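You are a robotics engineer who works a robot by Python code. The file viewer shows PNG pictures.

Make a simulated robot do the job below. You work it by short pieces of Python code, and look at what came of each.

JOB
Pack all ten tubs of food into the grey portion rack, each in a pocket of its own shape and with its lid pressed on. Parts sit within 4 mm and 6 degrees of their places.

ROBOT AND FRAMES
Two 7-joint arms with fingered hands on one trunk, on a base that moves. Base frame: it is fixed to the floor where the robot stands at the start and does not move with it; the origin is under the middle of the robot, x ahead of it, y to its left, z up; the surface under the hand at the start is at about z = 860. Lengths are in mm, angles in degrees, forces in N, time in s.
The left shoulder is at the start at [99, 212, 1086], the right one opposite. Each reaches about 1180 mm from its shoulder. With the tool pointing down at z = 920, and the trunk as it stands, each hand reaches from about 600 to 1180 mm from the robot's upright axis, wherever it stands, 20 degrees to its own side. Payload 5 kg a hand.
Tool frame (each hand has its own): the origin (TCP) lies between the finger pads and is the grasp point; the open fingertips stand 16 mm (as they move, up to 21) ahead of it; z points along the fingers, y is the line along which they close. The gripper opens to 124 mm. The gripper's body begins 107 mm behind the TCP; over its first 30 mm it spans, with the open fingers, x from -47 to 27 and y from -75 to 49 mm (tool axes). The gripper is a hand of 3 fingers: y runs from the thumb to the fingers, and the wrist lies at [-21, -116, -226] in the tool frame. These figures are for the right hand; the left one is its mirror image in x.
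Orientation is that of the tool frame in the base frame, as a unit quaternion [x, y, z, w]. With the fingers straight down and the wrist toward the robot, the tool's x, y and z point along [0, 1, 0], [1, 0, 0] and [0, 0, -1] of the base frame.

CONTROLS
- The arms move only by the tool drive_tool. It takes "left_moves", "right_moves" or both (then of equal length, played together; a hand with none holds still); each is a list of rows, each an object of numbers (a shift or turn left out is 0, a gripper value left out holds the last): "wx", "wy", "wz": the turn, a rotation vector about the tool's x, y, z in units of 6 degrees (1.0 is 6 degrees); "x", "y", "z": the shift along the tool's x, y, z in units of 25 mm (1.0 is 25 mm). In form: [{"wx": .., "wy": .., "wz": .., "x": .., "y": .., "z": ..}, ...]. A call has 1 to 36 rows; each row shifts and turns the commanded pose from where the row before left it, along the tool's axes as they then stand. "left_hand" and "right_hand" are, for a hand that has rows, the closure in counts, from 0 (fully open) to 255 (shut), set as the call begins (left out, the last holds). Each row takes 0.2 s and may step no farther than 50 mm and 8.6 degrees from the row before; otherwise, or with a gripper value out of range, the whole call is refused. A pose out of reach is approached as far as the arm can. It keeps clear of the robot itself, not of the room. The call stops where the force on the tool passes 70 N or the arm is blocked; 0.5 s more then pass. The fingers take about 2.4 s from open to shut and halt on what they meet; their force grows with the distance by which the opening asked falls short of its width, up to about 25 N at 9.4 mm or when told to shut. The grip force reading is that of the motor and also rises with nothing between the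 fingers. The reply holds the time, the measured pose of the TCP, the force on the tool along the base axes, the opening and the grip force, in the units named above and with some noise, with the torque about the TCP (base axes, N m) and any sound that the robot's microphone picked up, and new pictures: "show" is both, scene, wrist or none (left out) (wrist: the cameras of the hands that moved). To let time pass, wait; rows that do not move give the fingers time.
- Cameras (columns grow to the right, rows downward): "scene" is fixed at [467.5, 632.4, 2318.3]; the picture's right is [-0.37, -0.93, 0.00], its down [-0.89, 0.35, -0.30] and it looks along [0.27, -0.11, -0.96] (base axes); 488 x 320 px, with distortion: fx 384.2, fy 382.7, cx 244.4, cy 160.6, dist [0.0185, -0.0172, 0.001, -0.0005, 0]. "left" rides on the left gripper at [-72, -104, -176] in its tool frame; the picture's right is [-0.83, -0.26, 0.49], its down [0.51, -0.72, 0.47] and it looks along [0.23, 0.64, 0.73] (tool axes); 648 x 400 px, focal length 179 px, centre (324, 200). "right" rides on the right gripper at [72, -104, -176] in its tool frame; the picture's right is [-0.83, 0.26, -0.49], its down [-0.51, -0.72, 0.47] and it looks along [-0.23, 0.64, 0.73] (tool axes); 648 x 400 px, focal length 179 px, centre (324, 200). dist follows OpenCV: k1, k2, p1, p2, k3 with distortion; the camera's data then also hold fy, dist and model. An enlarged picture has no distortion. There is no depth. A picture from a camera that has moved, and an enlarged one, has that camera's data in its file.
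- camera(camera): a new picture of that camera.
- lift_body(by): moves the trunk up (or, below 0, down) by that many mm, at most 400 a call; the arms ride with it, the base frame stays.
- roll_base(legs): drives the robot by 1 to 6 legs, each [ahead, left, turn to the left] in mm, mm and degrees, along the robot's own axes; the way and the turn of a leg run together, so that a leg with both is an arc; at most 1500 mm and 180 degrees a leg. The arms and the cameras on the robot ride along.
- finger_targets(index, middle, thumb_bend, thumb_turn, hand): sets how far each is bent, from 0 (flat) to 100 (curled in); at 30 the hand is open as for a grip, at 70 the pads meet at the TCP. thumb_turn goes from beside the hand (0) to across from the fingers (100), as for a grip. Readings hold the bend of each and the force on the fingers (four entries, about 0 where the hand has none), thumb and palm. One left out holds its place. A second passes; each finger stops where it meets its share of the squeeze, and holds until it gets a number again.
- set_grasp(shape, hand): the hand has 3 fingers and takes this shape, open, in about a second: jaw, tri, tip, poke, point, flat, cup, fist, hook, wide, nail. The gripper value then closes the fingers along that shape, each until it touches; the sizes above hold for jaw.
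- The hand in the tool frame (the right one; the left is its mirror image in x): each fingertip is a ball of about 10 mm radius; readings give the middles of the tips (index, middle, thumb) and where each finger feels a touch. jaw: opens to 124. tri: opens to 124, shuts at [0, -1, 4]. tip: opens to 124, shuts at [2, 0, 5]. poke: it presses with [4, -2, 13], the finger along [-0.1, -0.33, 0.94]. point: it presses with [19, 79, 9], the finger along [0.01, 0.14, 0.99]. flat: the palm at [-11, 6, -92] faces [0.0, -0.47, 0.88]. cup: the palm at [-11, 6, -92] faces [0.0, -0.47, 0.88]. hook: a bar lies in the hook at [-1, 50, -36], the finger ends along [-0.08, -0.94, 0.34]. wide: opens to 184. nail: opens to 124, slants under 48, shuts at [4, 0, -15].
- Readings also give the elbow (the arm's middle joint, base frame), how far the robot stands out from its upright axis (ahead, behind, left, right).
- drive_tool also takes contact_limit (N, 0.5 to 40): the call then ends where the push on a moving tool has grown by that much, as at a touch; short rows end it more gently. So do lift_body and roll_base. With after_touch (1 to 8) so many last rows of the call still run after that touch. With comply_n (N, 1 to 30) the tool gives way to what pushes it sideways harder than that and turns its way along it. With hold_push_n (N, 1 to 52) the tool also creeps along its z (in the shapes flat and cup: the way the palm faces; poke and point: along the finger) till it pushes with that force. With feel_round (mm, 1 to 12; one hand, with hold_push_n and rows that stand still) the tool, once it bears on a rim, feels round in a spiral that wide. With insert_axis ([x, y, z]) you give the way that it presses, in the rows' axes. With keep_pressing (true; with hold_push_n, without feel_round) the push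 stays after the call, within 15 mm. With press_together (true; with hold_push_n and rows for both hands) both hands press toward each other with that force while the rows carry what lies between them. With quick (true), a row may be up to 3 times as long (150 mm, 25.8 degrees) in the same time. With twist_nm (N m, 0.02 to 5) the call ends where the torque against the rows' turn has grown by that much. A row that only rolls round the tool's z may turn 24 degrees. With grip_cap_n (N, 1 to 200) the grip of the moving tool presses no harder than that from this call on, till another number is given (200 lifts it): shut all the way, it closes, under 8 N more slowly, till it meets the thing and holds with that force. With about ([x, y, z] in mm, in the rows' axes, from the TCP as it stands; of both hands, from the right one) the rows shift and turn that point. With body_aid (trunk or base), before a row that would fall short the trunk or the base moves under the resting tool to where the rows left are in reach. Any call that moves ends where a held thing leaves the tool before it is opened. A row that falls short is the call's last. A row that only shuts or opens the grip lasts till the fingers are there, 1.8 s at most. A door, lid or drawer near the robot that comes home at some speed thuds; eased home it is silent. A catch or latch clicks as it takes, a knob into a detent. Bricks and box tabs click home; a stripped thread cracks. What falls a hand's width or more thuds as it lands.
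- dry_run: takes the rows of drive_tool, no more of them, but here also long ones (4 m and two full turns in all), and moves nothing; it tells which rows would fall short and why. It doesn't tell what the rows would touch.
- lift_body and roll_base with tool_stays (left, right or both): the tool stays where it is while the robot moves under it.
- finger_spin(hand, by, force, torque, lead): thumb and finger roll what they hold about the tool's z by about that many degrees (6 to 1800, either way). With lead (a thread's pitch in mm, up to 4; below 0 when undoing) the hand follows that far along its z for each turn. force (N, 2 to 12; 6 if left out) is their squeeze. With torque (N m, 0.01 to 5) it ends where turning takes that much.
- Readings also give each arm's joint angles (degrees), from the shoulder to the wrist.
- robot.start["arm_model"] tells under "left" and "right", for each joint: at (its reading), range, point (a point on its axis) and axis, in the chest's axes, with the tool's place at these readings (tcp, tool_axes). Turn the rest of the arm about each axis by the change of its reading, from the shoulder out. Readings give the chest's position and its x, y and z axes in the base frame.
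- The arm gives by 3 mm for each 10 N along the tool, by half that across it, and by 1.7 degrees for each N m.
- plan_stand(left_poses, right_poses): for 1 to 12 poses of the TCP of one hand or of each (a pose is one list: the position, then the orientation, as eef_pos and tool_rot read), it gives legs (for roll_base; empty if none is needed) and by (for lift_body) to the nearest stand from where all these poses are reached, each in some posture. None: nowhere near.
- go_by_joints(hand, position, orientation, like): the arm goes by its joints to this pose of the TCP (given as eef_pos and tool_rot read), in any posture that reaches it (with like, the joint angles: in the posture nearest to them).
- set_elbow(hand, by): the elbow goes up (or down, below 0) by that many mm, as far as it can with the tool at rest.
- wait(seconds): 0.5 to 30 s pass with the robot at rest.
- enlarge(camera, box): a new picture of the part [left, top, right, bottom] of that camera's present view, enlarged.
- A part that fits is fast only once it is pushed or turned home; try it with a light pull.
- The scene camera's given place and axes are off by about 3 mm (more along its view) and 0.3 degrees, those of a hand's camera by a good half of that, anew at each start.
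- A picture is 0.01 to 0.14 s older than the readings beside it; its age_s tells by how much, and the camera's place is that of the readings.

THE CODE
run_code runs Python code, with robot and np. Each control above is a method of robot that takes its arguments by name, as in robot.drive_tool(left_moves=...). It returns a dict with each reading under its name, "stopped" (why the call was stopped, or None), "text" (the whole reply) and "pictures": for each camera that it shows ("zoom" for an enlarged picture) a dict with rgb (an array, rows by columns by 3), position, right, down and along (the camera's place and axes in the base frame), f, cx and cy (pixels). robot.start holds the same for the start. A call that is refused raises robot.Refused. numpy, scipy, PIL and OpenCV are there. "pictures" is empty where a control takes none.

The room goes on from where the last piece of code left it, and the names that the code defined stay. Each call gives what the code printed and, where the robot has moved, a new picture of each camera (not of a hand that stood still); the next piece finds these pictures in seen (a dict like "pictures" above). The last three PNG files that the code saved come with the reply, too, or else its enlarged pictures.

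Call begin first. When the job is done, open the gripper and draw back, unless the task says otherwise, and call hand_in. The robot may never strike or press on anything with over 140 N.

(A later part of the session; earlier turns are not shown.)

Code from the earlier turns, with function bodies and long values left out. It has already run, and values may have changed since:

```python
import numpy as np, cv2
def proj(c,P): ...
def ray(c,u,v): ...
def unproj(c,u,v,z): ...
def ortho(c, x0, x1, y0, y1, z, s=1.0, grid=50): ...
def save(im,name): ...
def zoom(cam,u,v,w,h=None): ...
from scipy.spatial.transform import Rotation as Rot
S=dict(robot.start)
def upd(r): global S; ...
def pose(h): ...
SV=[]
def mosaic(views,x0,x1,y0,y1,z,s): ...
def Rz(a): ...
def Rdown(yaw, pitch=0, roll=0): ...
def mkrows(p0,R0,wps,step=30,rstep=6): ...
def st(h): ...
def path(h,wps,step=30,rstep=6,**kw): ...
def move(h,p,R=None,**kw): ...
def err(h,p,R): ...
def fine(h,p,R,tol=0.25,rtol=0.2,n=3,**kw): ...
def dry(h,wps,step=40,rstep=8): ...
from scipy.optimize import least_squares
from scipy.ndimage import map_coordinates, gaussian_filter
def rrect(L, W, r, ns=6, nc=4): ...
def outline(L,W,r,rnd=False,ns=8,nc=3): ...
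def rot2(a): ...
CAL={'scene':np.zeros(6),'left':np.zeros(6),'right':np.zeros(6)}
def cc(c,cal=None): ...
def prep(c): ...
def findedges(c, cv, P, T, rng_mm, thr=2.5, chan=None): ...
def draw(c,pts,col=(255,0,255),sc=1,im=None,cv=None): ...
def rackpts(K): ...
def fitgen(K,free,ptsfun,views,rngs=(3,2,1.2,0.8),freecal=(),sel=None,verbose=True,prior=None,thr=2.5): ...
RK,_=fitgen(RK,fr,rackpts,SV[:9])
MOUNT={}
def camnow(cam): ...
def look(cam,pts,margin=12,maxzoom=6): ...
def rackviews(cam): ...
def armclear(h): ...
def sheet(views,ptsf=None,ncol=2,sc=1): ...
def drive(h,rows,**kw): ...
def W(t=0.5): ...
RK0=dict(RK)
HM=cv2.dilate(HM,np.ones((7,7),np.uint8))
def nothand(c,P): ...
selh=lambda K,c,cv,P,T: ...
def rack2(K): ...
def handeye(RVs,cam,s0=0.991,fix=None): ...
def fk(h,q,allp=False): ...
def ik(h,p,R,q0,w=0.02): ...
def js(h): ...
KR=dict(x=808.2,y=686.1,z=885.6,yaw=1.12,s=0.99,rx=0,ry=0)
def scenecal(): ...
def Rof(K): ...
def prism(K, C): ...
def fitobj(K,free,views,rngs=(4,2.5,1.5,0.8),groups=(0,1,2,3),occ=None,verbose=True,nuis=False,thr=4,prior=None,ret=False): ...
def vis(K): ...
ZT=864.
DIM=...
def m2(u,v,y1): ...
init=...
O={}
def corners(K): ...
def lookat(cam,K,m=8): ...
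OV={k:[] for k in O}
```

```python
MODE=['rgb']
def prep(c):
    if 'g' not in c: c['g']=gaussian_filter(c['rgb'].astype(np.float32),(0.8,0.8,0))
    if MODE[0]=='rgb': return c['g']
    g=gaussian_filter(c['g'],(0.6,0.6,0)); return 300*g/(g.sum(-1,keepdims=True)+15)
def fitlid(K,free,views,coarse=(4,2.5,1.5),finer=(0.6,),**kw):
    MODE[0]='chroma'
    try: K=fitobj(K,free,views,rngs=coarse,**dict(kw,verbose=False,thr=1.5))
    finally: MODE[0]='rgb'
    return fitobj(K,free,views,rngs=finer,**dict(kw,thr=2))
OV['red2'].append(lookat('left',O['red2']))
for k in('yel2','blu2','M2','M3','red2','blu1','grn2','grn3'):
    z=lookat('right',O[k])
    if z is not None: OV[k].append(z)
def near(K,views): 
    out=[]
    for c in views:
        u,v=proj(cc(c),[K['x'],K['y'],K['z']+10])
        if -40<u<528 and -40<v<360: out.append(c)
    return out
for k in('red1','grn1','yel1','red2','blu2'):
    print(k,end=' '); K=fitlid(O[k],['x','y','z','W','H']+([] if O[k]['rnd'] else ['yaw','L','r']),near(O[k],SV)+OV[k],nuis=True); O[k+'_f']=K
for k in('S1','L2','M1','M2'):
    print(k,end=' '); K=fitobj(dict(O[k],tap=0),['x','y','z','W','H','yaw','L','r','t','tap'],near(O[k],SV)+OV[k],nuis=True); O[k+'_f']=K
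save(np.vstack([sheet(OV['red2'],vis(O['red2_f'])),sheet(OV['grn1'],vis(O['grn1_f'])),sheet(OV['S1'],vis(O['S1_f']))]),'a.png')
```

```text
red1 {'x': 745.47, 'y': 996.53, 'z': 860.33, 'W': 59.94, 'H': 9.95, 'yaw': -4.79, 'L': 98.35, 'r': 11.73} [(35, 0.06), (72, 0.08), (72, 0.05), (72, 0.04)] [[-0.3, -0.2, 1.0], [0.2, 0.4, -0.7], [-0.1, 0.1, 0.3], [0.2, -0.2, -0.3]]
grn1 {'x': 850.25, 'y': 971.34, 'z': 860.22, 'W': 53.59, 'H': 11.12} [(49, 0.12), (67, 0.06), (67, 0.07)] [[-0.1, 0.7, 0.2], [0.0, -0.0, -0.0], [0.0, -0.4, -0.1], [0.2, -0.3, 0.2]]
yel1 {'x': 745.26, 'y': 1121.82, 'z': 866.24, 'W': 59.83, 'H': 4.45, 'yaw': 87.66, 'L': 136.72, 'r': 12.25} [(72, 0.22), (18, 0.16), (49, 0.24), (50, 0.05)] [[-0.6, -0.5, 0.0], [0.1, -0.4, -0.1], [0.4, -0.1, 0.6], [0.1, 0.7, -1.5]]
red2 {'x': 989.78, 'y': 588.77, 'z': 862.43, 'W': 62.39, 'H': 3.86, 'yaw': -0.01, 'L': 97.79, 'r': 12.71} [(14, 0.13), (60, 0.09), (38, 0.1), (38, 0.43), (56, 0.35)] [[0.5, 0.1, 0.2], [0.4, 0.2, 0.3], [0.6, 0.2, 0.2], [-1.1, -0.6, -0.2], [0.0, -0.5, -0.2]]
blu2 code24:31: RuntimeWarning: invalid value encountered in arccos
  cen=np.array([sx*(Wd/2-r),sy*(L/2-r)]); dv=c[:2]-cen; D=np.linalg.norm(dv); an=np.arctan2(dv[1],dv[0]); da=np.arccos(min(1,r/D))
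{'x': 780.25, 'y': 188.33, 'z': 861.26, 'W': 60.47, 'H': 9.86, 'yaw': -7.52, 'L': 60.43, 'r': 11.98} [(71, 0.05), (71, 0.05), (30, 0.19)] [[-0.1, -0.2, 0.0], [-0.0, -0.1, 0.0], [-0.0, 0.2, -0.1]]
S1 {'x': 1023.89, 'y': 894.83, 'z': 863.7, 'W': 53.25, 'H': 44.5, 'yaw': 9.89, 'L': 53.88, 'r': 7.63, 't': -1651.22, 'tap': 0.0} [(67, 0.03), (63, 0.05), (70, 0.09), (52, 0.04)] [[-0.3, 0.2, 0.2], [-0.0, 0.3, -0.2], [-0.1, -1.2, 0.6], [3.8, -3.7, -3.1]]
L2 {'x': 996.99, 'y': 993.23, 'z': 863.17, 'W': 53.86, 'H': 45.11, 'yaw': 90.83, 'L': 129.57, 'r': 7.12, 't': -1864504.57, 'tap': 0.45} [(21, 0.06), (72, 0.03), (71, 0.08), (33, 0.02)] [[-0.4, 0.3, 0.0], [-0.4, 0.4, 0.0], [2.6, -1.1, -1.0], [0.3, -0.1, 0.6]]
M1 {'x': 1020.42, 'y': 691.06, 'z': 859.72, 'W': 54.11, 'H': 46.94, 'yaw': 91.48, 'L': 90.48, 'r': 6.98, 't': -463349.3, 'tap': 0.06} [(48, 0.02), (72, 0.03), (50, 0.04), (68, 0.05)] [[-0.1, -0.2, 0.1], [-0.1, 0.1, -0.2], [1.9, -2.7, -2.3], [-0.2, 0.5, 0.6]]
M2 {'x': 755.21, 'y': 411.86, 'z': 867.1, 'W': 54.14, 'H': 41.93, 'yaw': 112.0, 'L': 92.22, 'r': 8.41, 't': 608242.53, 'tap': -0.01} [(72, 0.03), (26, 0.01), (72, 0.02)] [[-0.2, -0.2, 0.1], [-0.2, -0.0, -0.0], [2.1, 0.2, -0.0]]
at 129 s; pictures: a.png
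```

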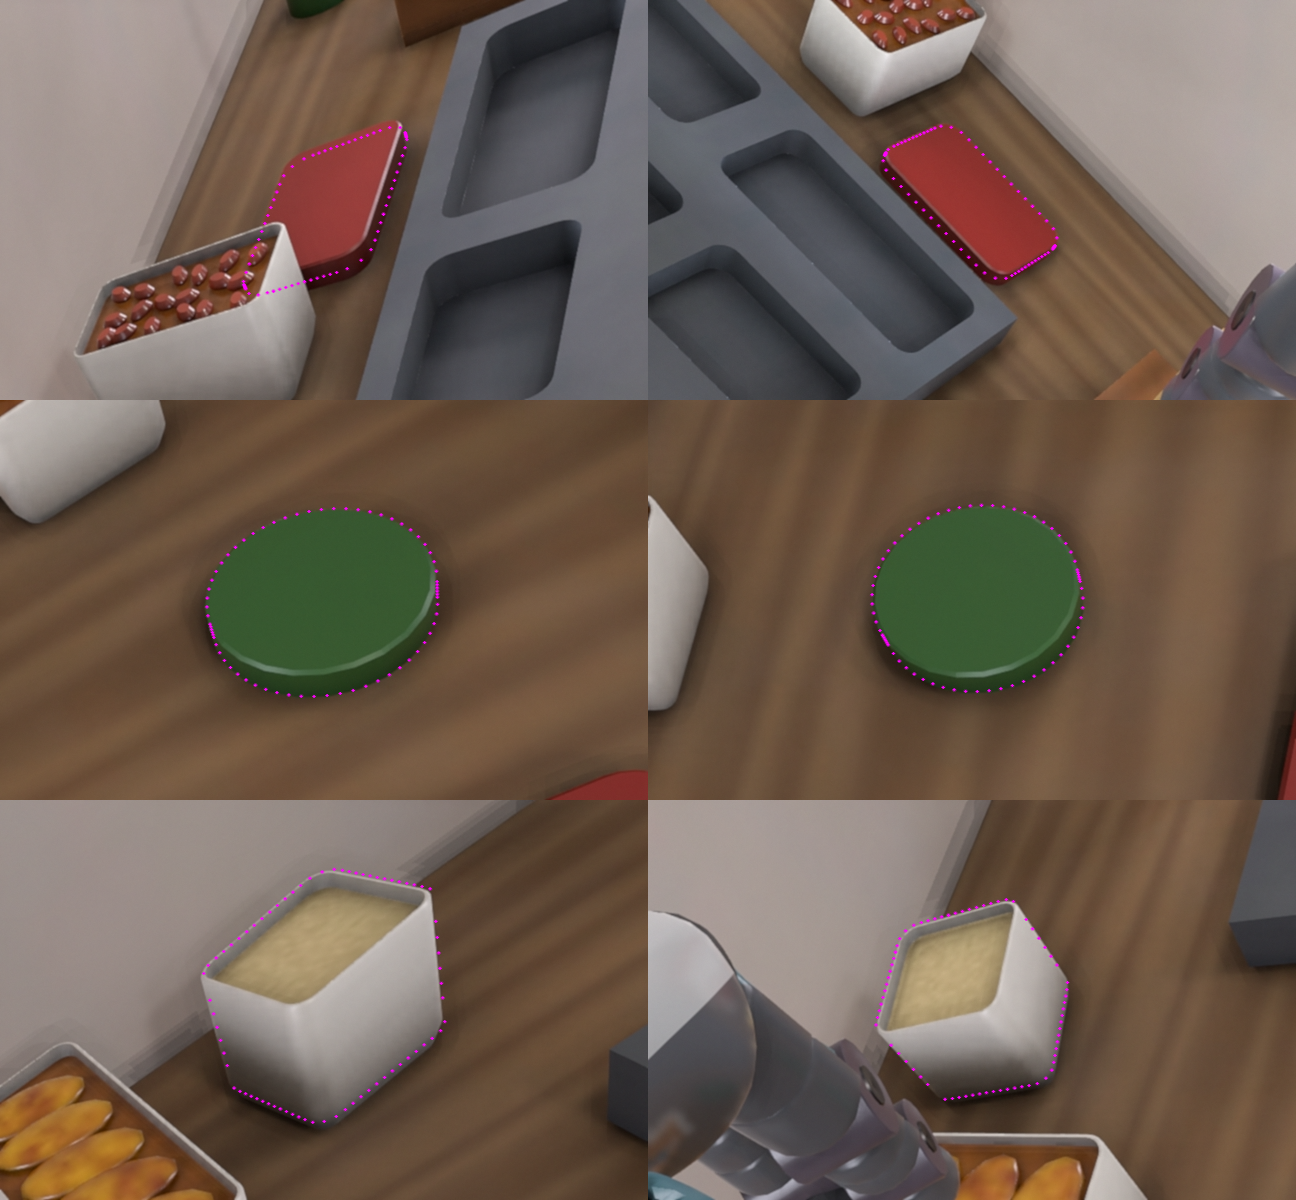

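```python
_fitobj=fitobj
def fitobj(K,free,views,prior=None,**kw):
    pr={k:(K[k],0.02) for k in free}; pr.update(prior or {})
    return _fitobj(K,free,views,prior=pr,**kw)
ZT=860.5
for k,K in O.items():
    d=DIM[K['ty']]
    if K['ty'][0]=='t': d.update(W=54 if not d['rnd'] else 48,L={'L':130,'M':92,'S':54,'R':48}[K['ty'][1]],r=8,H=46,fb=0.0)
    else: d.update(W=60 if not d['rnd'] else 54,L={'L':136,'M':98,'S':60,'R':54}[K['ty'][1]],r=11,H=11)
    K.update(d,z=ZT)
for k in init:
    K=O[k]; fr=['x','y']+([] if K['rnd'] else ['yaw'])
    print(k,end=' '); O[k]=(fitobj if K['ty'][0]=='t' else fitlid)(K,fr,near(K,SV))
print()
for k in('red1','grn1','yel1','red2','blu2','yel2'):
    print(k,end=' '); K=fitlid(O[k],['x','y','z','W','H']+([] if O[k]['rnd'] else ['yaw','L','r']),near(O[k],SV)+OV[k],nuis=True,coarse=(2,1.2)); O[k+'_f']=K
for k in('S1','L2','M1','M2','M3'):
    print(k,end=' '); K=fitobj(dict(O[k],tap=0),['x','y','z','W','H','yaw','L','r','t','tap'],near(O[k],SV)+OV[k],nuis=True,rngs=(2.1,1.2,0.8)); O[k+'_f']=K
```

```text
L1 {'x': 980.99, 'y': 1147.0, 'yaw': 90.27} [(101, 0.06), (6, 1.1)] 
L2 {'x': 997.89, 'y': 993.25, 'yaw': 90.72} [(30, 0.06), (101, 0.06)] 
S1 {'x': 1024.45, 'y': 894.76, 'yaw': 9.86} [(96, 0.07), (92, 0.12)] 
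M1 {'x': 1021.13, 'y': 691.13, 'yaw': 91.32} [(64, 0.15), (89, 0.15)] 
R1 {'x': 862.47, 'y': 1159.47} [(54, 0.14), (17, 0.18)] 
M2 {'x': 756.03, 'y': 411.51, 'yaw': 111.97} [(100, 0.14), (37, 0.12)] 
M3 {'x': 859.9, 'y': 293.34, 'yaw': -3.57} [(47, 0.41), (88, 0.23), (23, 0.08)] 
S2 {'x': 957.9, 'y': 192.91, 'yaw': -23.3} [(101, 0.17), (101, 0.13)] 
R2 {'x': 1042.1, 'y': -317.66} [(18, 0.5), (92, 0.25), (58, 0.27)] 
R3 {'x': 1045.79, 'y': -413.96} [(64, 0.13), (92, 0.21)] 
yel1 {'x': 744.52, 'y': 1121.01, 'yaw': 87.57} [(72, 0.14), (19, 0.16)] 
red1 {'x': 745.31, 'y': 996.15, 'yaw': -5.35} [(35, 0.16), (72, 0.09)] 
grn1 {'x': 850.54, 'y': 970.42} [(48, 0.07)] 
red2 {'x': 988.62, 'y': 588.95, 'yaw': -0.12} [(14, 0.45), (60, 0.13), (37, 0.11)] 
grn2 {'x': 1041.97, 'y': 348.65} [(67, 0.23), (67, 0.21)] 
grn3 {'x': 1043.92, 'y': 240.9} [(16, 0.04), (68, 0.21), (18, 0.1)] 
blu1 {'x': 945.51, 'y': 286.58, 'yaw': -25.88} [(47, 0.14), (71, 0.15), (6, 0.18)] 
blu2 {'x': 780.35, 'y': 188.38, 'yaw': -7.45} [(71, 0.12), (71, 0.08)] 
yel2 {'x': 736.15, 'y': 293.34, 'yaw': 90.79} [(45, 0.28), (55, 0.11)] 
red3 {'x': 935.74, 'y': -230.6, 'yaw': 56.01} [(72, 0.11), (24, 0.14), (52, 0.12), (7, 0.18)] 

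red1 {'x': 745.47, 'y': 996.53, 'z': 860.34, 'W': 59.93, 'H': 9.96, 'yaw': -4.79, 'L': 98.35, 'r': 11.73} [(35, 0.06), (72, 0.08), (72, 0.05), (72, 0.04)] [[-0.3, -0.2, 1.0], [0.2, 0.4, -0.6], [-0.1, 0.0, 0.3], [0.2, -0.2, -0.3]]
grn1 {'x': 849.94, 'y': 971.7, 'z': 860.65, 'W': 53.38, 'H': 11.35} [(49, 0.11), (67, 0.05), (67, 0.06)] [[-0.2, 1.2, 0.2], [-0.0, -0.0, -0.0], [0.2, -0.3, -0.3], [0.0, -0.3, 0.1]]
yel1 {'x': 745.0, 'y': 1121.31, 'z': 860.69, 'W': 60.27, 'H': 10.73, 'yaw': 87.59, 'L': 135.42, 'r': 11.36} [(70, 0.07), (18, 0.05), (40, 0.07), (50, 0.3)] [[0.1, 0.1, 0.4], [0.2, 0.3, 0.2], [0.6, -0.3, 0.2], [-1.0, -0.0, -0.8]]
red2 {'x': 990.61, 'y': 588.89, 'z': 854.68, 'W': 59.58, 'H': 12.58, 'yaw': -0.07, 'L': 98.15, 'r': 11.45} [(14, 0.07), (60, 0.09), (37, 0.06), (50, 0.17), (68, 0.09)] [[0.3, 0.4, 0.1], [-0.0, 0.3, 0.5], [0.3, 0.1, 0.2], [-0.9, -0.8, -0.1], [0.8, -0.2, -0.5]]
blu2 {'x': 781.31, 'y': 187.07, 'z': 858.19, 'W': 60.8, 'H': 9.17, 'yaw': -7.51, 'L': 60.8, 'r': 12.28} [(71, 0.05), (71, 0.05), (31, 0.12)] [[0.3, -0.4, -0.0], [0.3, -0.2, 0.2], [-0.8, 0.9, -0.1]]
yel2 {'x': 737.87, 'y': 290.9, 'z': 852.69, 'W': 61.7, 'H': 6.48, 'yaw': 90.64, 'L': 138.2, 'r': 12.76} [(45, 0.16), (55, 0.07), (11, 0.13)] [[0.2, 0.0, 0.1], [-0.0, 0.0, 0.1], [0.3, -0.1, 0.1]]
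S1 {'x': 1025.0, 'y': 895.07, 'z': 861.48, 'W': 53.17, 'H': 44.79, 'yaw': 9.9, 'L': 53.89, 'r': 7.26, 't': 1.5, 'tap': 0.05} [(96, 0.04), (92, 0.05), (95, 0.17), (70, 0.05)] [[-0.1, 0.0, 0.3], [0.3, 0.2, -0.2], [-1.7, 0.2, 0.1], [3.7, -2.3, -3.9]]
L2 {'x': 996.69, 'y': 993.29, 'z': 863.89, 'W': 53.72, 'H': 45.04, 'yaw': 90.81, 'L': 129.41, 'r': 7.14, 't': 1.51, 'tap': 0.41} [(30, 0.06), (101, 0.04), (85, 0.06), (52, 0.06)] [[-0.4, 0.5, -0.0], [-0.5, 0.5, 0.2], [2.1, -1.0, -0.3], [0.5, -0.3, 0.0]]
M1 {'x': 1021.89, 'y': 691.25, 'z': 856.58, 'W': 54.05, 'H': 47.66, 'yaw': 91.39, 'L': 90.26, 'r': 8.3, 't': 0.17, 'tap': -0.09} [(66, 0.03), (89, 0.04), (62, 0.06), (90, 0.16)] [[0.1, -0.2, 0.3], [0.2, 0.1, -0.2], [7.5, -7.0, -9.4], [-1.1, 4.7, 0.1]]
M2 {'x': 755.41, 'y': 411.73, 'z': 865.6, 'W': 54.12, 'H': 42.42, 'yaw': 112.04, 'L': 92.16, 'r': 8.28, 't': 1.8, 'tap': -0.04} [(100, 0.04), (37, 0.03), (101, 0.04)] [[-0.2, -0.1, 0.1], [-0.2, 0.0, -0.1], [1.6, 0.1, -0.1]]
M3 {'x': 860.73, 'y': 292.6, 'z': 860.85, 'W': 54.37, 'H': 42.24, 'yaw': -3.6, 'L': 92.4, 'r': 8.15, 't': 1.71, 'tap': -0.01} [(49, 0.04), (88, 0.04), (23, 0.02)] [[0.1, -0.2, -0.1], [-0.0, 0.1, 0.1], [-0.1, 0.0, -0.0], [0.0, 0.0, 0.0]]
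at 129 s; pictures: none, as the robot has not moved
```

```python
path('left',[([850,1050,1060],Rdown(-30)),([720,850,1080],Rdown(0))])
Z0=dict(x=0,y=0,z=0,wx=0,wy=0,wz=0)
def grip(h,c,n=1,**kw):
    return drive(h,[dict(Z0)]*n,hand=int(round(c)),**kw)
GT={}
for c in(60,90,120,150,135):
    grip('left',c,2); W(); GT[c]=S['left_grip_width']; print(c,S['left_grip_width'],S['left_fingertips'],S['left_bend'])
print(dry('right',[([760,580,1090],Rdown(60,-35))]))
move('right',[760,580,1090],Rdown(60,-35)); js('right'); print(armclear('right'))
p,R=pose('left')
z=look('right',[p+[a,0,b] for a in(-70,70) for b in(-20,110)],5)
save(cv2.resize(z['rgb'],None,fx=2,fy=2,interpolation=cv2.INTER_CUBIC),'a.png'); print(z['position'])
```

```text
60 95.0 [[-9.0, 56.4, 5.0], [14.4, 57.4, 5.2], [0.2, -57.7, 4.5]] [39.0, 39.0, 40.0, 98.0]
90 80.2 [[-8.0, 50.7, 4.6], [14.9, 50.6, 4.5], [0.0, -49.4, 4.5]] [44.0, 44.0, 45.0, 99.0]
120 65.2 [[-9.0, 42.3, 4.6], [15.9, 42.5, 5.4], [-0.3, -42.7, 4.3]] [49.0, 49.0, 49.0, 100.0]
150 51.8 [[-8.1, 34.5, 4.3], [16.1, 35.4, 5.1], [0.2, -36.6, 3.3]] [54.0, 53.0, 53.0, 100.0]
135 57.7 [[-8.7, 38.0, 4.6], [15.9, 39.5, 5.6], [-0.4, -39.9, 2.7]] [51.0, 51.0, 51.0, 100.0]
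every row is in reach
right fingertips at the last pose, as now bent (base frame): [[783.0, 638.0, 1126.0], [805.0, 627.0, 1126.0], [731.0, 531.0, 1046.0]]
right p=[ 761.5  581.2 1088.2] ypr=[ 59.7 -34.9   0.1] F=[-0.2, 0.0, 0.5] w=123.8 gf=0.0 stop=None [111.9, 57.8, -57.2, 109.9, 104.3, -41.2, -14.1] [375.6, 88.0, 1041.6]
(193, array([ 375.6,   88. , 1041.6]), [111.9, 57.8, -57.2, 109.9, 104.3, -41.2, -14.1])
[ 604.8  457.4 1172.3]
at 143 s; pictures: scene, right, left, a.png
```

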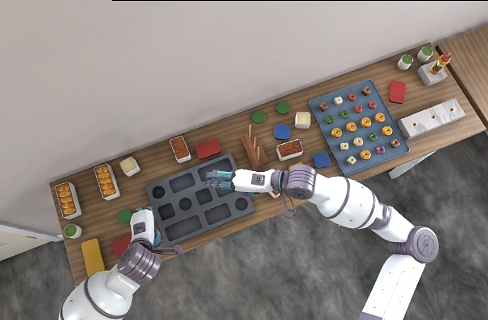

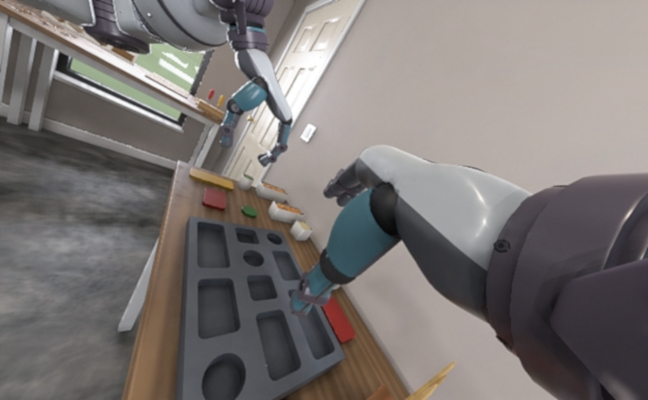

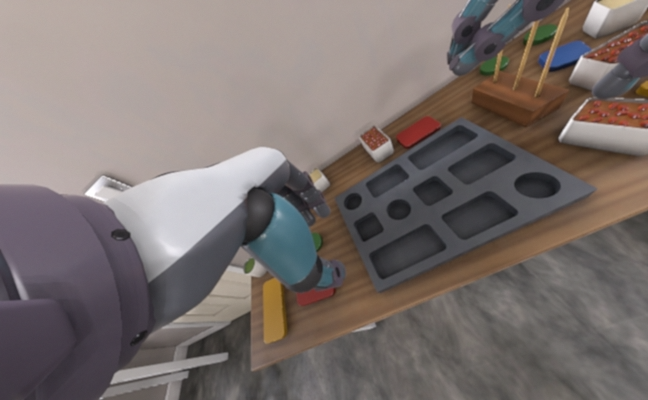

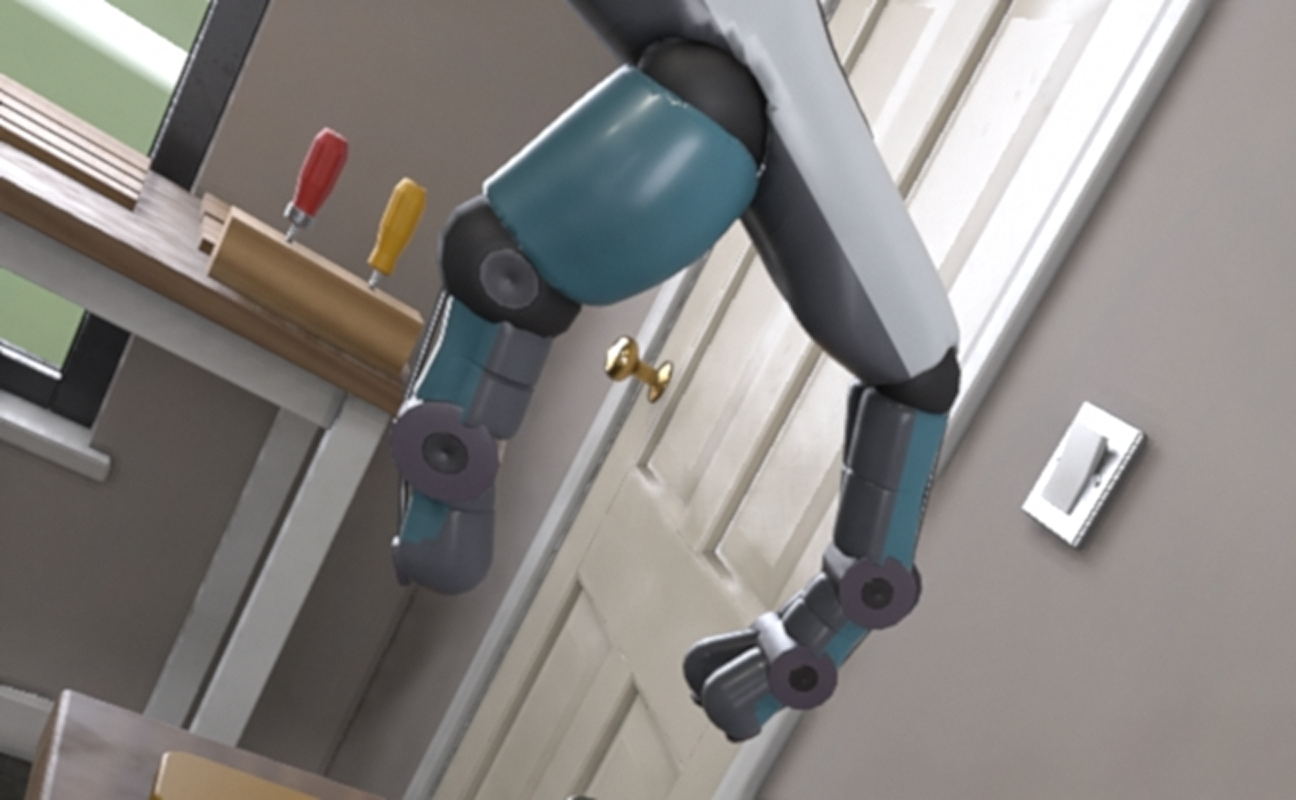

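```python
def rectplane(c,o,ax,ay,xr,yr,s=6,grid=10):
    X=xr[0]+(np.arange(int((xr[1]-xr[0])*s))+.5)/s; Y=yr[0]+(np.arange(int((yr[1]-yr[0])*s))+.5)/s
    XX,YY=np.meshgrid(X,Y); P=o+XX[...,None]*ax+YY[...,None]*ay
    uv=(proj(c['cv'] if 'cv' in c else cc(c),P)-0.5).astype(np.float32); im=cv2.remap(c['rgb'],uv[...,0],uv[...,1],cv2.INTER_CUBIC)
    if grid:
        for x in range(int(np.ceil(xr[0]/grid))*grid,int(xr[1])+1,grid):
            cv2.putText(im,str(x),(int((x-xr[0])*s)-8,10),cv2.FONT_HERSHEY_SIMPLEX,0.35,(255,255,0),1)
            for y in range(int(np.ceil(yr[0]/grid))*grid,int(yr[1])+1,grid):
                cv2.circle(im,(int((x-xr[0])*s),int((y-yr[0])*s)),1,(255,255,0),-1)
        for y in range(int(np.ceil(yr[0]/grid))*grid,int(yr[1])+1,grid):
            cv2.putText(im,str(y),(0,int((y-yr[0])*s)+3),cv2.FONT_HERSHEY_SIMPLEX,0.35,(255,255,0),1)
    return im
move('right',[800,600,1060],Rdown(70,-40)); print(armclear('right'))
p,R=pose('left'); z=look('right',[p+[a,0,b] for a in(-70,70) for b in(-20,90)],5); print(z['position'],p)
save(rectplane(z,p,R.apply([0,1,0]),R.apply([0,0,1]),(-90,90),(-100,30)),'a.png')
```

```text
(144, array([411.1, 126.2, 994.6]), [105.3, 50.3, -52.2, 98.9, 120.0, -45.1, -37.8])
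[ 666.7  443.8 1128. ] [ 720.7  847.5 1079.2]
at 144 s; pictures: scene, right, a.png
```

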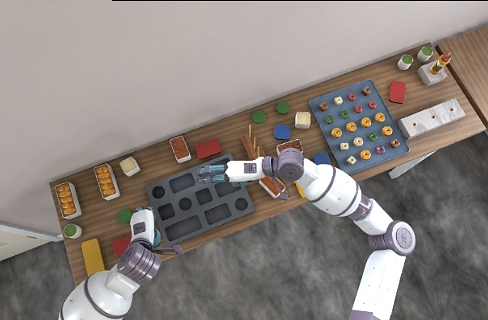

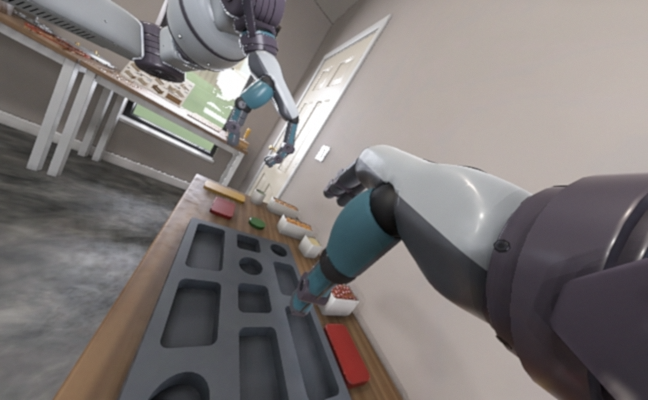

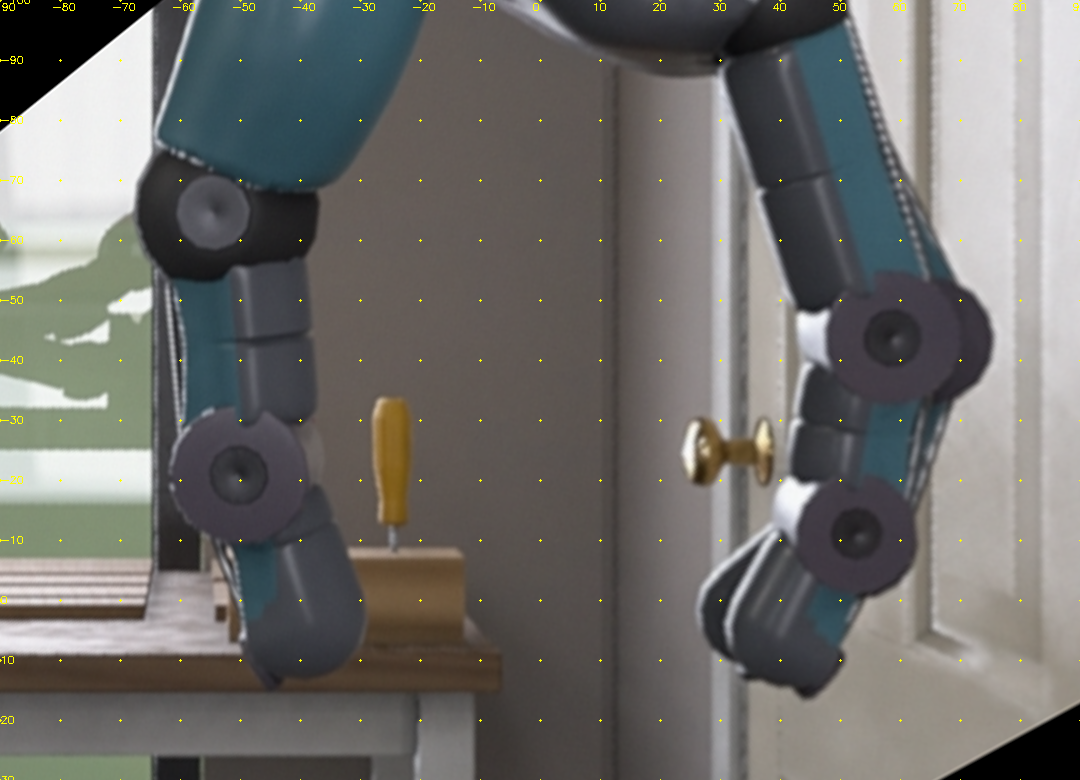

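```python
path('right',[([740,520,1120],Rdown(50,-20)),([680,200,1150],Rdown(20))]); js('right')
move('left',[720,850,1130],Rdown(0,-30)); 
z=robot.enlarge(camera='left',box=[230,130,230+270,130+270*400/648])['pictures']['zoom']
z=robot.enlarge(camera='left',box=[162,130,162+324,330])['pictures']['zoom']
im=cv2.resize(z['rgb'],None,fx=2,fy=2,interpolation=cv2.INTER_CUBIC)
for u in range(170,486,10):
    for v in range(130,330,10): cv2.circle(im,((u-162)*4,(v-130)*4),1,(255,255,0),-1)
    if u%20==0: cv2.putText(im,str(u),((u-162)*4-10,12),cv2.FONT_HERSHEY_SIMPLEX,0.4,(255,255,0),1)
for v in range(140,330,20): cv2.putText(im,str(v),(0,(v-130)*4+4),cv2.FONT_HERSHEY_SIMPLEX,0.4,(255,255,0),1)
save(im,'a.png')
move('left',[720,850,1080],Rdown(0))
```

```text
right p=[ 682.   199.8 1151.7] ypr=[19.8  0.1 -0.4] F=[-0.5, 1.3, -0.6] w=123.8 gf=0.0 stop=None [135.6, 76.5, -63.9, 98.8, 95.1, -87.7, 4.5] [235.1, 19.3, 1126.5]
at 154 s; pictures: scene, right, a.png
```

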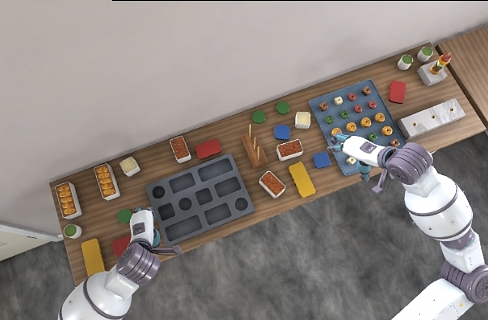

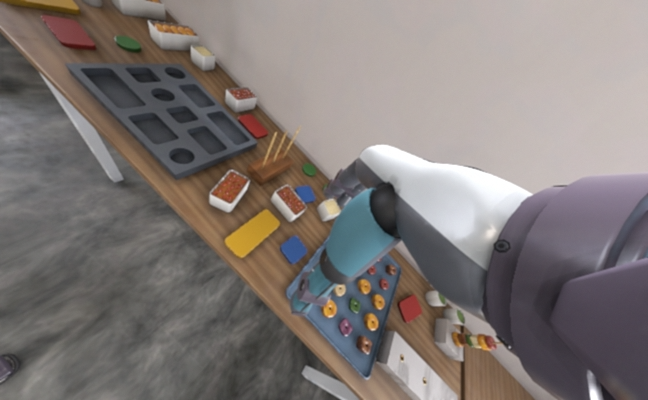

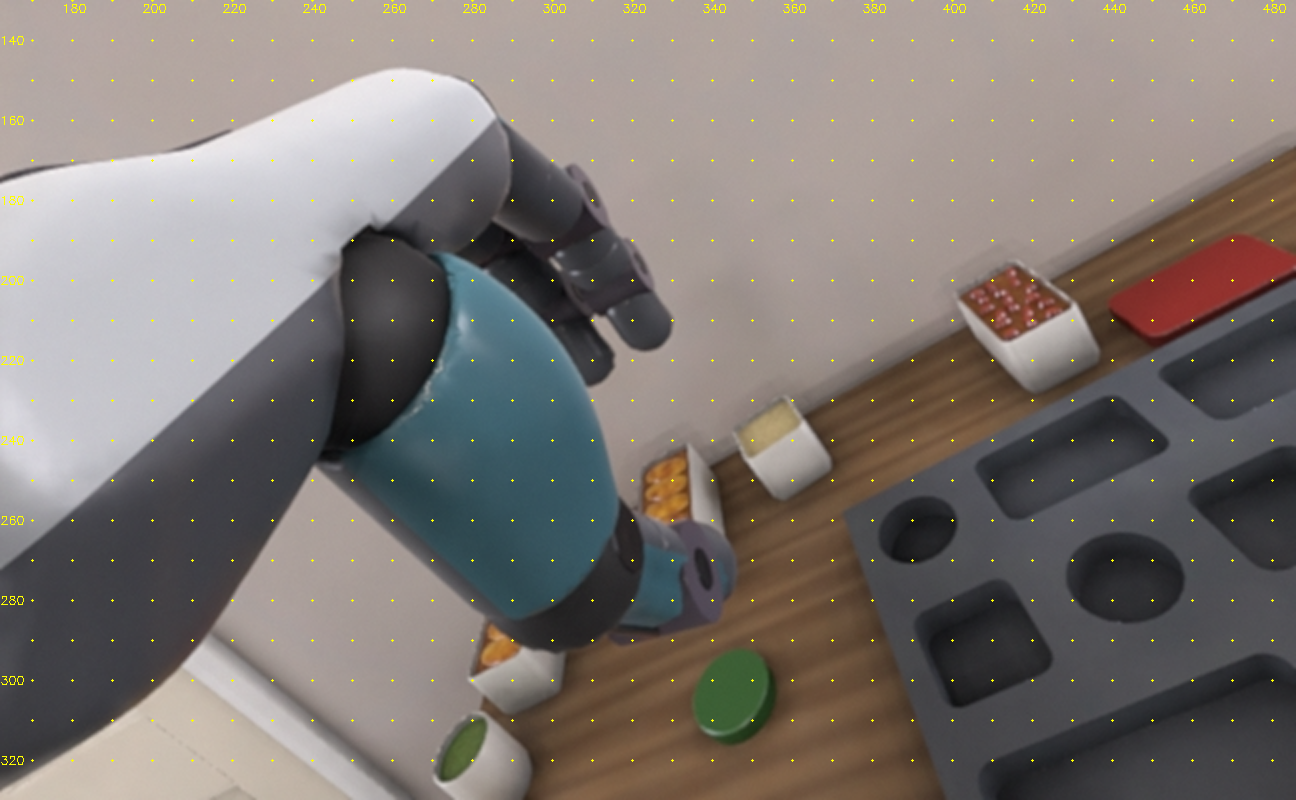

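```python
HP2=np.array([(0,180),(120,178),(162,173),(220,160),(262,145),(282,150),(307,170),(323,189),(332,210),(326,219),(317,218),(316,224),(311,228),(318,252),(343,261),(348,273),(343,287),(318,293),(298,295),(283,287),(240,250),(205,302),(162,328),(85,400),(0,400)],np.int32)
HM2=np.zeros((400,648),np.uint8); cv2.fillPoly(HM2,[HP2],1); HM2=cv2.dilate(HM2,np.ones((3,3),np.uint8))[:,::-1].copy()
HM3=cv2.morphologyEx(HM|HM2,cv2.MORPH_CLOSE,np.ones((9,9),np.uint8))
def nothand(c,P):
    if c['cam']=='scene': return np.ones(len(P),bool)
    c0={k:c[k] for k in('position','right','down','along')}; c0.update(f=179.1,cx=324,cy=200)
    uv=proj(c0,P); u=np.clip(uv[:,0],0,647).astype(int); v=np.clip(uv[:,1],0,399).astype(int)
    if c['cam']=='left': u=647-u
    w=c.get('w',124); M=HM if w>115 else HM2 if w<64 else HM3
    return M[v,u]==0
def capsules(h):
    p,R=pose(h); m=1 if h=='right' else -1; ft=np.array(S[h+'_fingertips']); C=[]
    th=ft[2]; ch=[th,th+[0,-10,-24],np.array([0,-54+(th[1]+40)*0.4,-65]),np.array([0,-35,-110])]
    for a,b,r in zip(ch[:-1],ch[1:],(13,14,22)): C.append((a,b,r))
    for f in ft[:2]:
        ch=[f,f+[0,13,-16],np.array([f[0],60+(f[1]-39)*0.6,-43]),np.array([f[0],42,-90])]
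        for a,b in zip(ch[:-1],ch[1:]): C.append((a,b,13))
    C+=[(np.array([-5*m,25,-110]),np.array([-21*m,-116,-226]),42),(np.array([-21*m,-116,-226]),np.array([72*m,-104,-176]),22)]
    C=[(p+R.apply(a),p+R.apply(b),r) for a,b,r in C]
    C.append((p+R.apply([-21*m,-116,-226]),np.array(S[h+'_elbow']),72))
    return C
_look=look
def look(cam,pts,margin=12,maxzoom=6):
    z=_look(cam,pts,margin,maxzoom)
    if z is not None:
        if cam!='scene': z['w']=S[cam+'_grip_width']
        z['caps']=[c for h in('left','right') if h!=cam for c in capsules(h)]
    return z
def hitbox(C,P,K,g=1.0):
    R=Rof(K).inv(); o=np.array([K['x'],K['y'],K['z']]); a=R.apply(P-o); d=R.apply(C-o)-a
    L=K['W'] if K['rnd'] else K['L']; lo=np.array([-K['W']/2-g,-L/2-g,-g]); hi=np.array([K['W']/2+g,L/2+g,K['H']+g])
    d=np.where(abs(d)<1e-9,1e-9,d); t1=(lo-a)/d; t2=(hi-a)/d
    tn=np.maximum(np.minimum(t1,t2).max(1),0); tf=np.minimum(np.maximum(t1,t2).min(1),1); hit=tn<tf
    if hit.any():
        ts=tn[hit,None]+(tf-tn)[hit,None]*np.linspace(0,1,15); q=abs(a[hit,None,:2]+d[hit,None,:2]*ts[...,None])
        r=K['W']/2 if K['rnd'] else K['r']; sd=np.linalg.norm(np.maximum(q-[K['W']/2-r,L/2-r],0),axis=-1)-r
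        hit[hit]=(sd<g).any(1)
    return hit
def hitcaps(C,P,caps):
    hit=np.zeros(len(P),bool); d=C-P; n=np.linalg.norm(d,axis=1); d=d/n[:,None]
    for a,b,r in caps:
        for t in np.linspace(0,1,int(np.linalg.norm(b-a)/r*2)+2):
            q=a+(b-a)*t-P; s=np.clip((q*d).sum(1),0,n); hit|=np.linalg.norm(q-d*s[:,None],axis=1)<r
    return hit
def rackbox(): return dict(x=KR['x'],y=KR['y'],z=ZT,yaw=KR['yaw'],W=247.7,L=352,H=KR['z']-ZT,r=0.1,rnd=False)
def mkocc(skip=(),extra=(),rack=True,g=1.0):
    def occ(c,cv,P):
        hit=hitcaps(cv['position'],P,c.get('caps',[]))
        for K in [O[k] for k in init if k not in skip]+list(extra)+([rackbox()] if rack else []): hit|=hitbox(cv['position'],P,K,g)
        return hit
    return occ
def cnt(w): return (124-w)/0.486
def pocket(k):
    xy=rot2(KR['yaw'])@(np.array([RK0[k+'x'],RK0[k+'y']])*KR['s'])+[KR['x'],KR['y']]; return xy
def go(h,wps,**kw):
    p,R=pose(h); W_=[]
    for w in wps: R=w[1] if w[1] is not None else R; W_.append((w[0],R))
    t=dry(h,W_).split('\n')[0]
    if 'every row' not in t: raise RuntimeError(t)
    r=path(h,W_,**kw)
    if r['stopped']: raise RuntimeError('stopped '+str(r['stopped'])+st(h))
    return r
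for k in init:
    if O[k]['ty'][0]=='t': O[k]['H']=44.; O[k]['t']=1.7
    else: O[k]['H']=10.5; O[k]['r']=11.3
    DIM[O[k]['ty']].update(H=O[k]['H'],r=O[k]['r'])
K=O['M2']; h='left'
grip(h,cnt(80))
go(h,[([740,600,1020],Rdown(-40)),([K['x'],K['y'],960],Rdown(K['yaw']-180))]); js(h); print(armclear(h)[0])
z=lookat(h,K); K2=fitobj(K,['x','y','yaw','H'],[z],occ=mkocc(['M2'])); print(K['x'],K['y'],K['yaw'])
save(sheet([z],vis(K2),1,2),'a.png')
```

```text
left p=[755.8 411.1 962.2] ypr=[-67.7   0.1   0. ] F=[0.3, 0.6, 0.1] w=75.8 gf=0.0 stop=None [124.0, 7.4, -74.5, 82.1, 81.6, -68.1, 6.5] [576.3, 924.5, 1076.3]
119
{'x': 756.0, 'y': 411.15, 'yaw': 112.0, 'H': 45.45} [(61, 0.08)] 
756.0317551792124 411.51412092482684 111.96674645479634
at 162 s; pictures: scene, left, a.png
```

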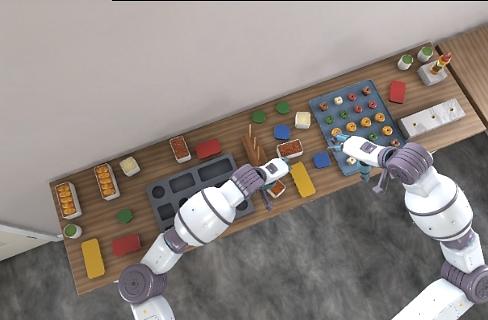

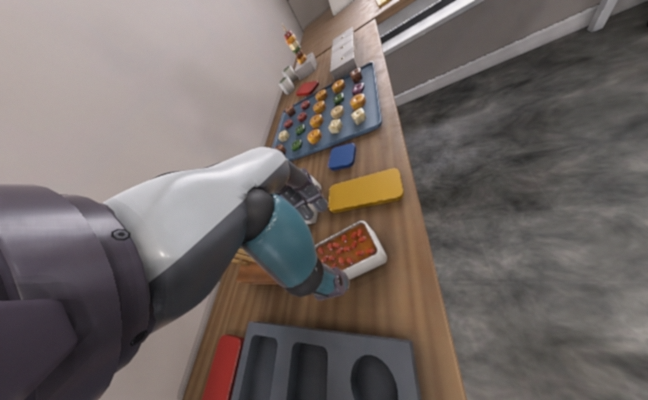

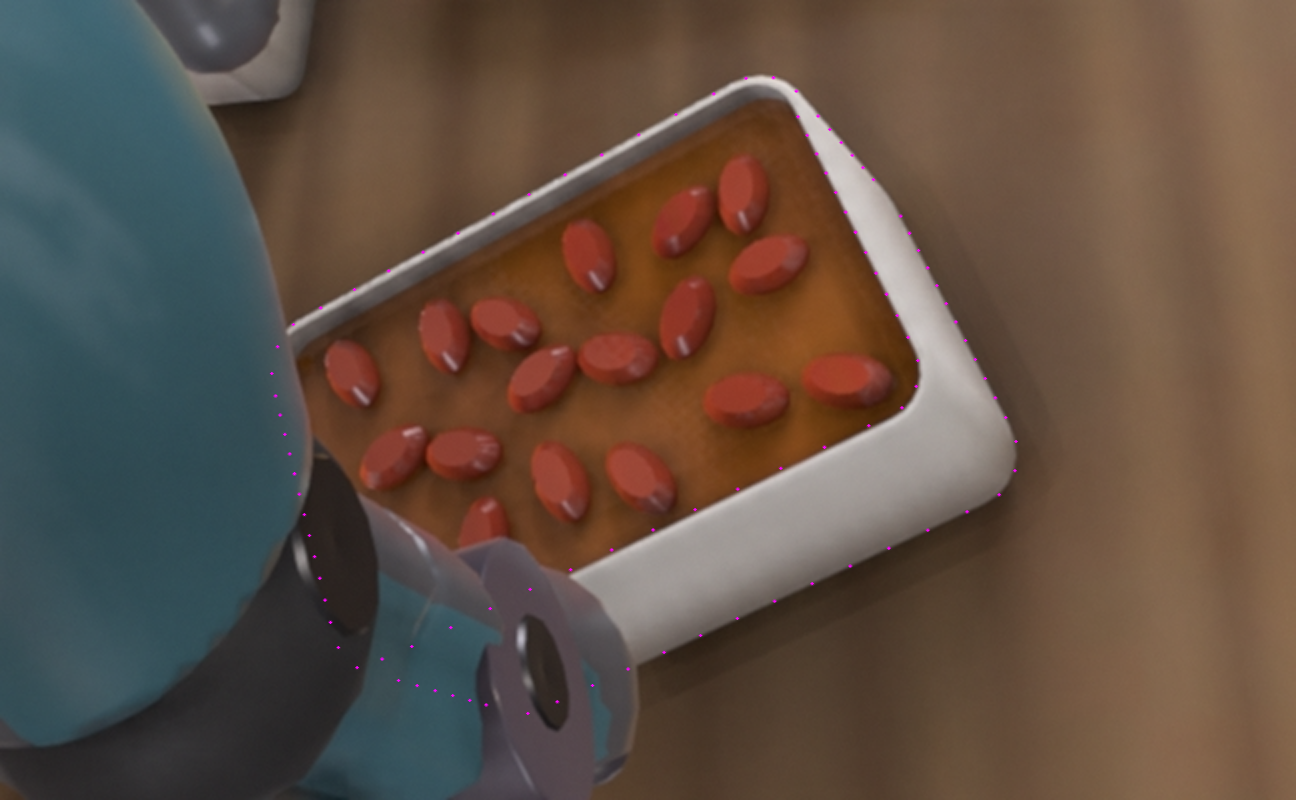

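```python
R=Rdown(K2['yaw']-180); p=np.array([K2['x'],K2['y'],902.])
move(h,p+[0,0,20],R); print(st(h))
move(h,p,R,contact_limit=4,step=8); print(st(h))
grip(h,255,1,grip_cap_n=12); W(); print(st(h),S[h+'_fingertips'],S[h+'_finger forces'])
za=lookat(h,K2); Ka=fitobj(K2,['x','y','yaw','H'],[za],occ=mkocc(['M2'])); Pa=pose(h)
move(h,pose(h)[0]+[0,0,15],step=8); W(); print(st(h),S[h+'_mean force'],S[h+'_fingertips'],S[h+'_finger forces'])
def rel(K,PR): return PR[1].inv().apply(np.array([K['x'],K['y'],K['z']])-PR[0]),PR[1].inv()*Rof(K)
def absK(K,rl,PR):
    p=PR[0]+PR[1].apply(rl[0]); e=(PR[1]*rl[1]).as_euler('ZYX',degrees=True); return dict(K,x=p[0],y=p[1],z=p[2],yaw=e[0],ry=e[1],rx=e[2])
def pk(K): return {k:round(float(K.get(k,0)),2) for k in('x','y','z','yaw','rx','ry')}
rl=rel(Ka,Pa); Kb=absK(Ka,rl,pose(h)); zb=lookat(h,Kb); print(pk(Kb))
Kc=fitobj(Kb,['x','y','z','yaw','rx','ry'],[zb],occ=mkocc(['M2']))
save(np.hstack([sheet([za],vis(Ka),1),sheet([zb],vis(Kb),1)]),'a.png')
```

```text
left p=[756.4 411.7 921.7] ypr=[-68.1   0.   -0.1] F=[-0.4, -0.6, -0.3] w=75.8 gf=0.1 stop=None
left p=[754.  411.2 900.9] ypr=[-68.1   0.1  -0.1] F=[-0.7, 0.0, -0.1] w=75.8 gf=0.0 stop=None
left p=[754.2 411.2 901.4] ypr=[-68.2   0.1   0. ] F=[-0.9, 0.3, -0.5] w=48.4 gf=12.2 stop=None [[-8.9, 33.3, 5.1], [16.4, 33.4, 4.8], [-0.2, -36.4, 3.8]] [6.7, 4.9, 0.1, 0.0, 11.5, 0.0]
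{'x': 756.09, 'y': 410.48, 'yaw': 112.18, 'H': 44.29} [(52, 0.04)] 
left p=[755.8 409.7 915.8] ypr=[-68.1   0.    0. ] F=[0.0, -1.1, -1.6] w=48.2 gf=13.0 stop=None [-0.16, -0.17, -2.24] [[-8.9, 33.3, 5.1], [16.4, 33.4, 4.8], [-0.2, -35.8, 4.2]] [6.7, 4.6, 0.0, 0.0, 11.3, 0.0]
{'x': 757.71, 'y': 408.9, 'z': 874.9, 'yaw': 112.29, 'rx': 0.02, 'ry': 0.11}
{'x': 754.85, 'y': 411.33, 'z': 878.99, 'yaw': 112.23, 'rx': 1.13, 'ry': 0.68} [(52, 0.04)]
at 168 s; pictures: scene, left, a.png
```

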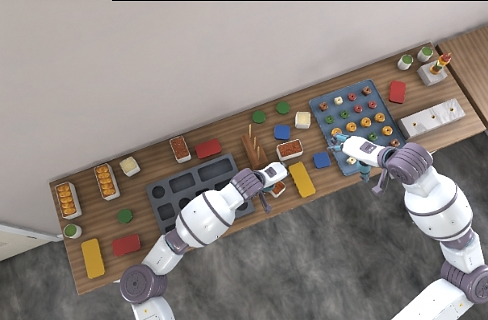

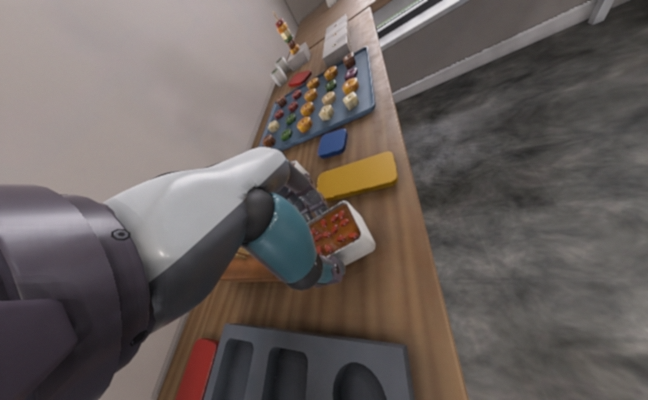

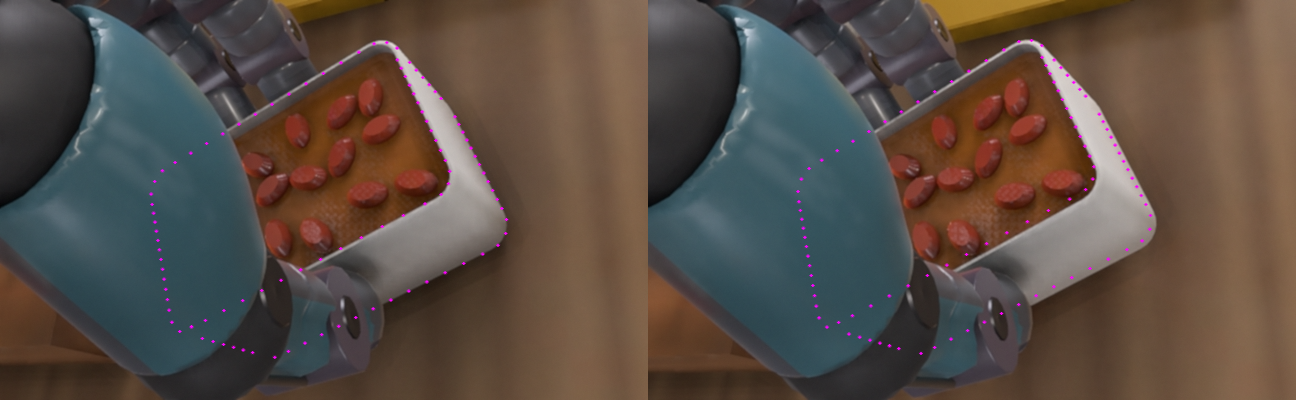

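```python
for z in(za,zb):
    p,R=z['tcp']; print(R.inv().apply(z['position']-p).round(2),R.inv().apply(z['along']).round(4),R.inv().apply(z['right']).round(4),z['box'],z['cx'],z['cy'],z['f'])
print(MOUNT['left'])
print(pk(Ka),Ka['H'],Kb['H'],rl[0],Pa[0])
```

```text
[ -71.75 -103.58 -176.52] [0.2335 0.6411 0.7311] [-0.8303 -0.26    0.493 ] (np.float64(251.65928391322407), np.float64(191.40362949679815), np.float64(157.92473986062208), np.float64(97.48440732137166)) 296.7 35.3 734.7
[ -71.62 -106.29 -178.4 ] [0.2293 0.6416 0.7318] [-0.83   -0.2637  0.4914] (np.float64(252.31311507782317), np.float64(191.40039592761036), np.float64(157.07746212316223), np.float64(96.96139637232237)) 295.8 35.5 738.5
(array([ -72.8043062 , -104.65120835, -175.45551456]), array([[-0.83062503, -0.26197882,  0.49129615],
       [ 0.50705158, -0.72041591,  0.47323567],
       [ 0.22995924,  0.64226034,  0.73121958]]))
{'x': 756.09, 'y': 410.48, 'z': 860.5, 'yaw': 112.18, 'rx': 0.0, 'ry': 0.0} 44.293644562337434 44.293644562337434 [ 1.46892346  1.45361852 40.89778224] [754.2 411.2 901.4]
at 168 s; pictures: none, as the robot has not moved
```

```python
def cmp_():
    r=robot.enlarge(camera='left',box=[250,190,410,290]); z=r['pictures']['zoom']; p,R=pose('left')
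    print(S['clock'],p,z['position'],R.inv().apply(z['position']-p).round(2),R.inv().apply(z['right']).round(4),z['age_s'])
    return r
r=cmp_(); print(r.keys(),r['text'][:300])
for i in range(3): W(); cmp_()
r=robot.camera(camera='left'); print(r.keys(),r['text'][:600]); z=r['pictures']['left']; print(z['position'])
move(h,pose(h)[0]+[0,0,40]); cmp_()
for i in range(4): W(); cmp_()
```

```text
168.3 [755.8 409.7 915.8] [ 649.7  481.6 1094.2] [ -71.62 -106.29 -178.4 ] [-0.83   -0.2637  0.4914] 0.048
dict_keys(['stopped', 'text', '4.00 times; it has an f, cx and cy of its own', 'pictures']) 4.00 times; it has an f, cx and cy of its own
168.8 [755.8 409.7 915.7] [ 649.7  481.6 1094. ] [ -71.62 -106.29 -178.3 ] [-0.8301 -0.2639  0.4913] 0.056
169.3 [755.8 409.7 915.6] [ 649.8  481.6 1094. ] [ -71.53 -106.25 -178.4 ] [-0.8301 -0.2639  0.4912] 0.031
169.8 [755.8 409.7 915.7] [ 649.8  481.6 1094. ] [ -71.53 -106.25 -178.3 ] [-0.8301 -0.2639  0.4913] 0.039
dict_keys(['stopped', 'text', 'taken', 'pictures']) taken
[ 649.8  481.6 1094. ]
170.7 [755.5 411.7 956.8] [ 648.4  480.7 1132. ] [ -73.84 -103.82 -175.2 ] [-0.8307 -0.2602  0.4922] 0.028
171.2 [755.7 411.8 957.2] [ 648.5  480.8 1132.4] [ -73.73 -104.01 -175.2 ] [-0.8301 -0.2616  0.4925] 0.036
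171.7 [755.8 411.8 957.2] [ 648.5  480.8 1132.4] [ -73.82 -104.04 -175.2 ] [-0.8301 -0.2616  0.4925] 0.044
172.2 [755.8 411.7 957.2] [ 648.5  480.8 1132.4] [ -73.78 -104.14 -175.2 ] [-0.8301 -0.2616  0.4925] 0.052
172.7 [755.8 411.8 957.2] [ 648.5  480.8 1132.4] [ -73.82 -104.04 -175.2 ] [-0.8301 -0.2616  0.4925] 0.026
at 173 s; pictures: scene, left, 329_zoom.png, 331_zoom.png, 333_zoom.png
```

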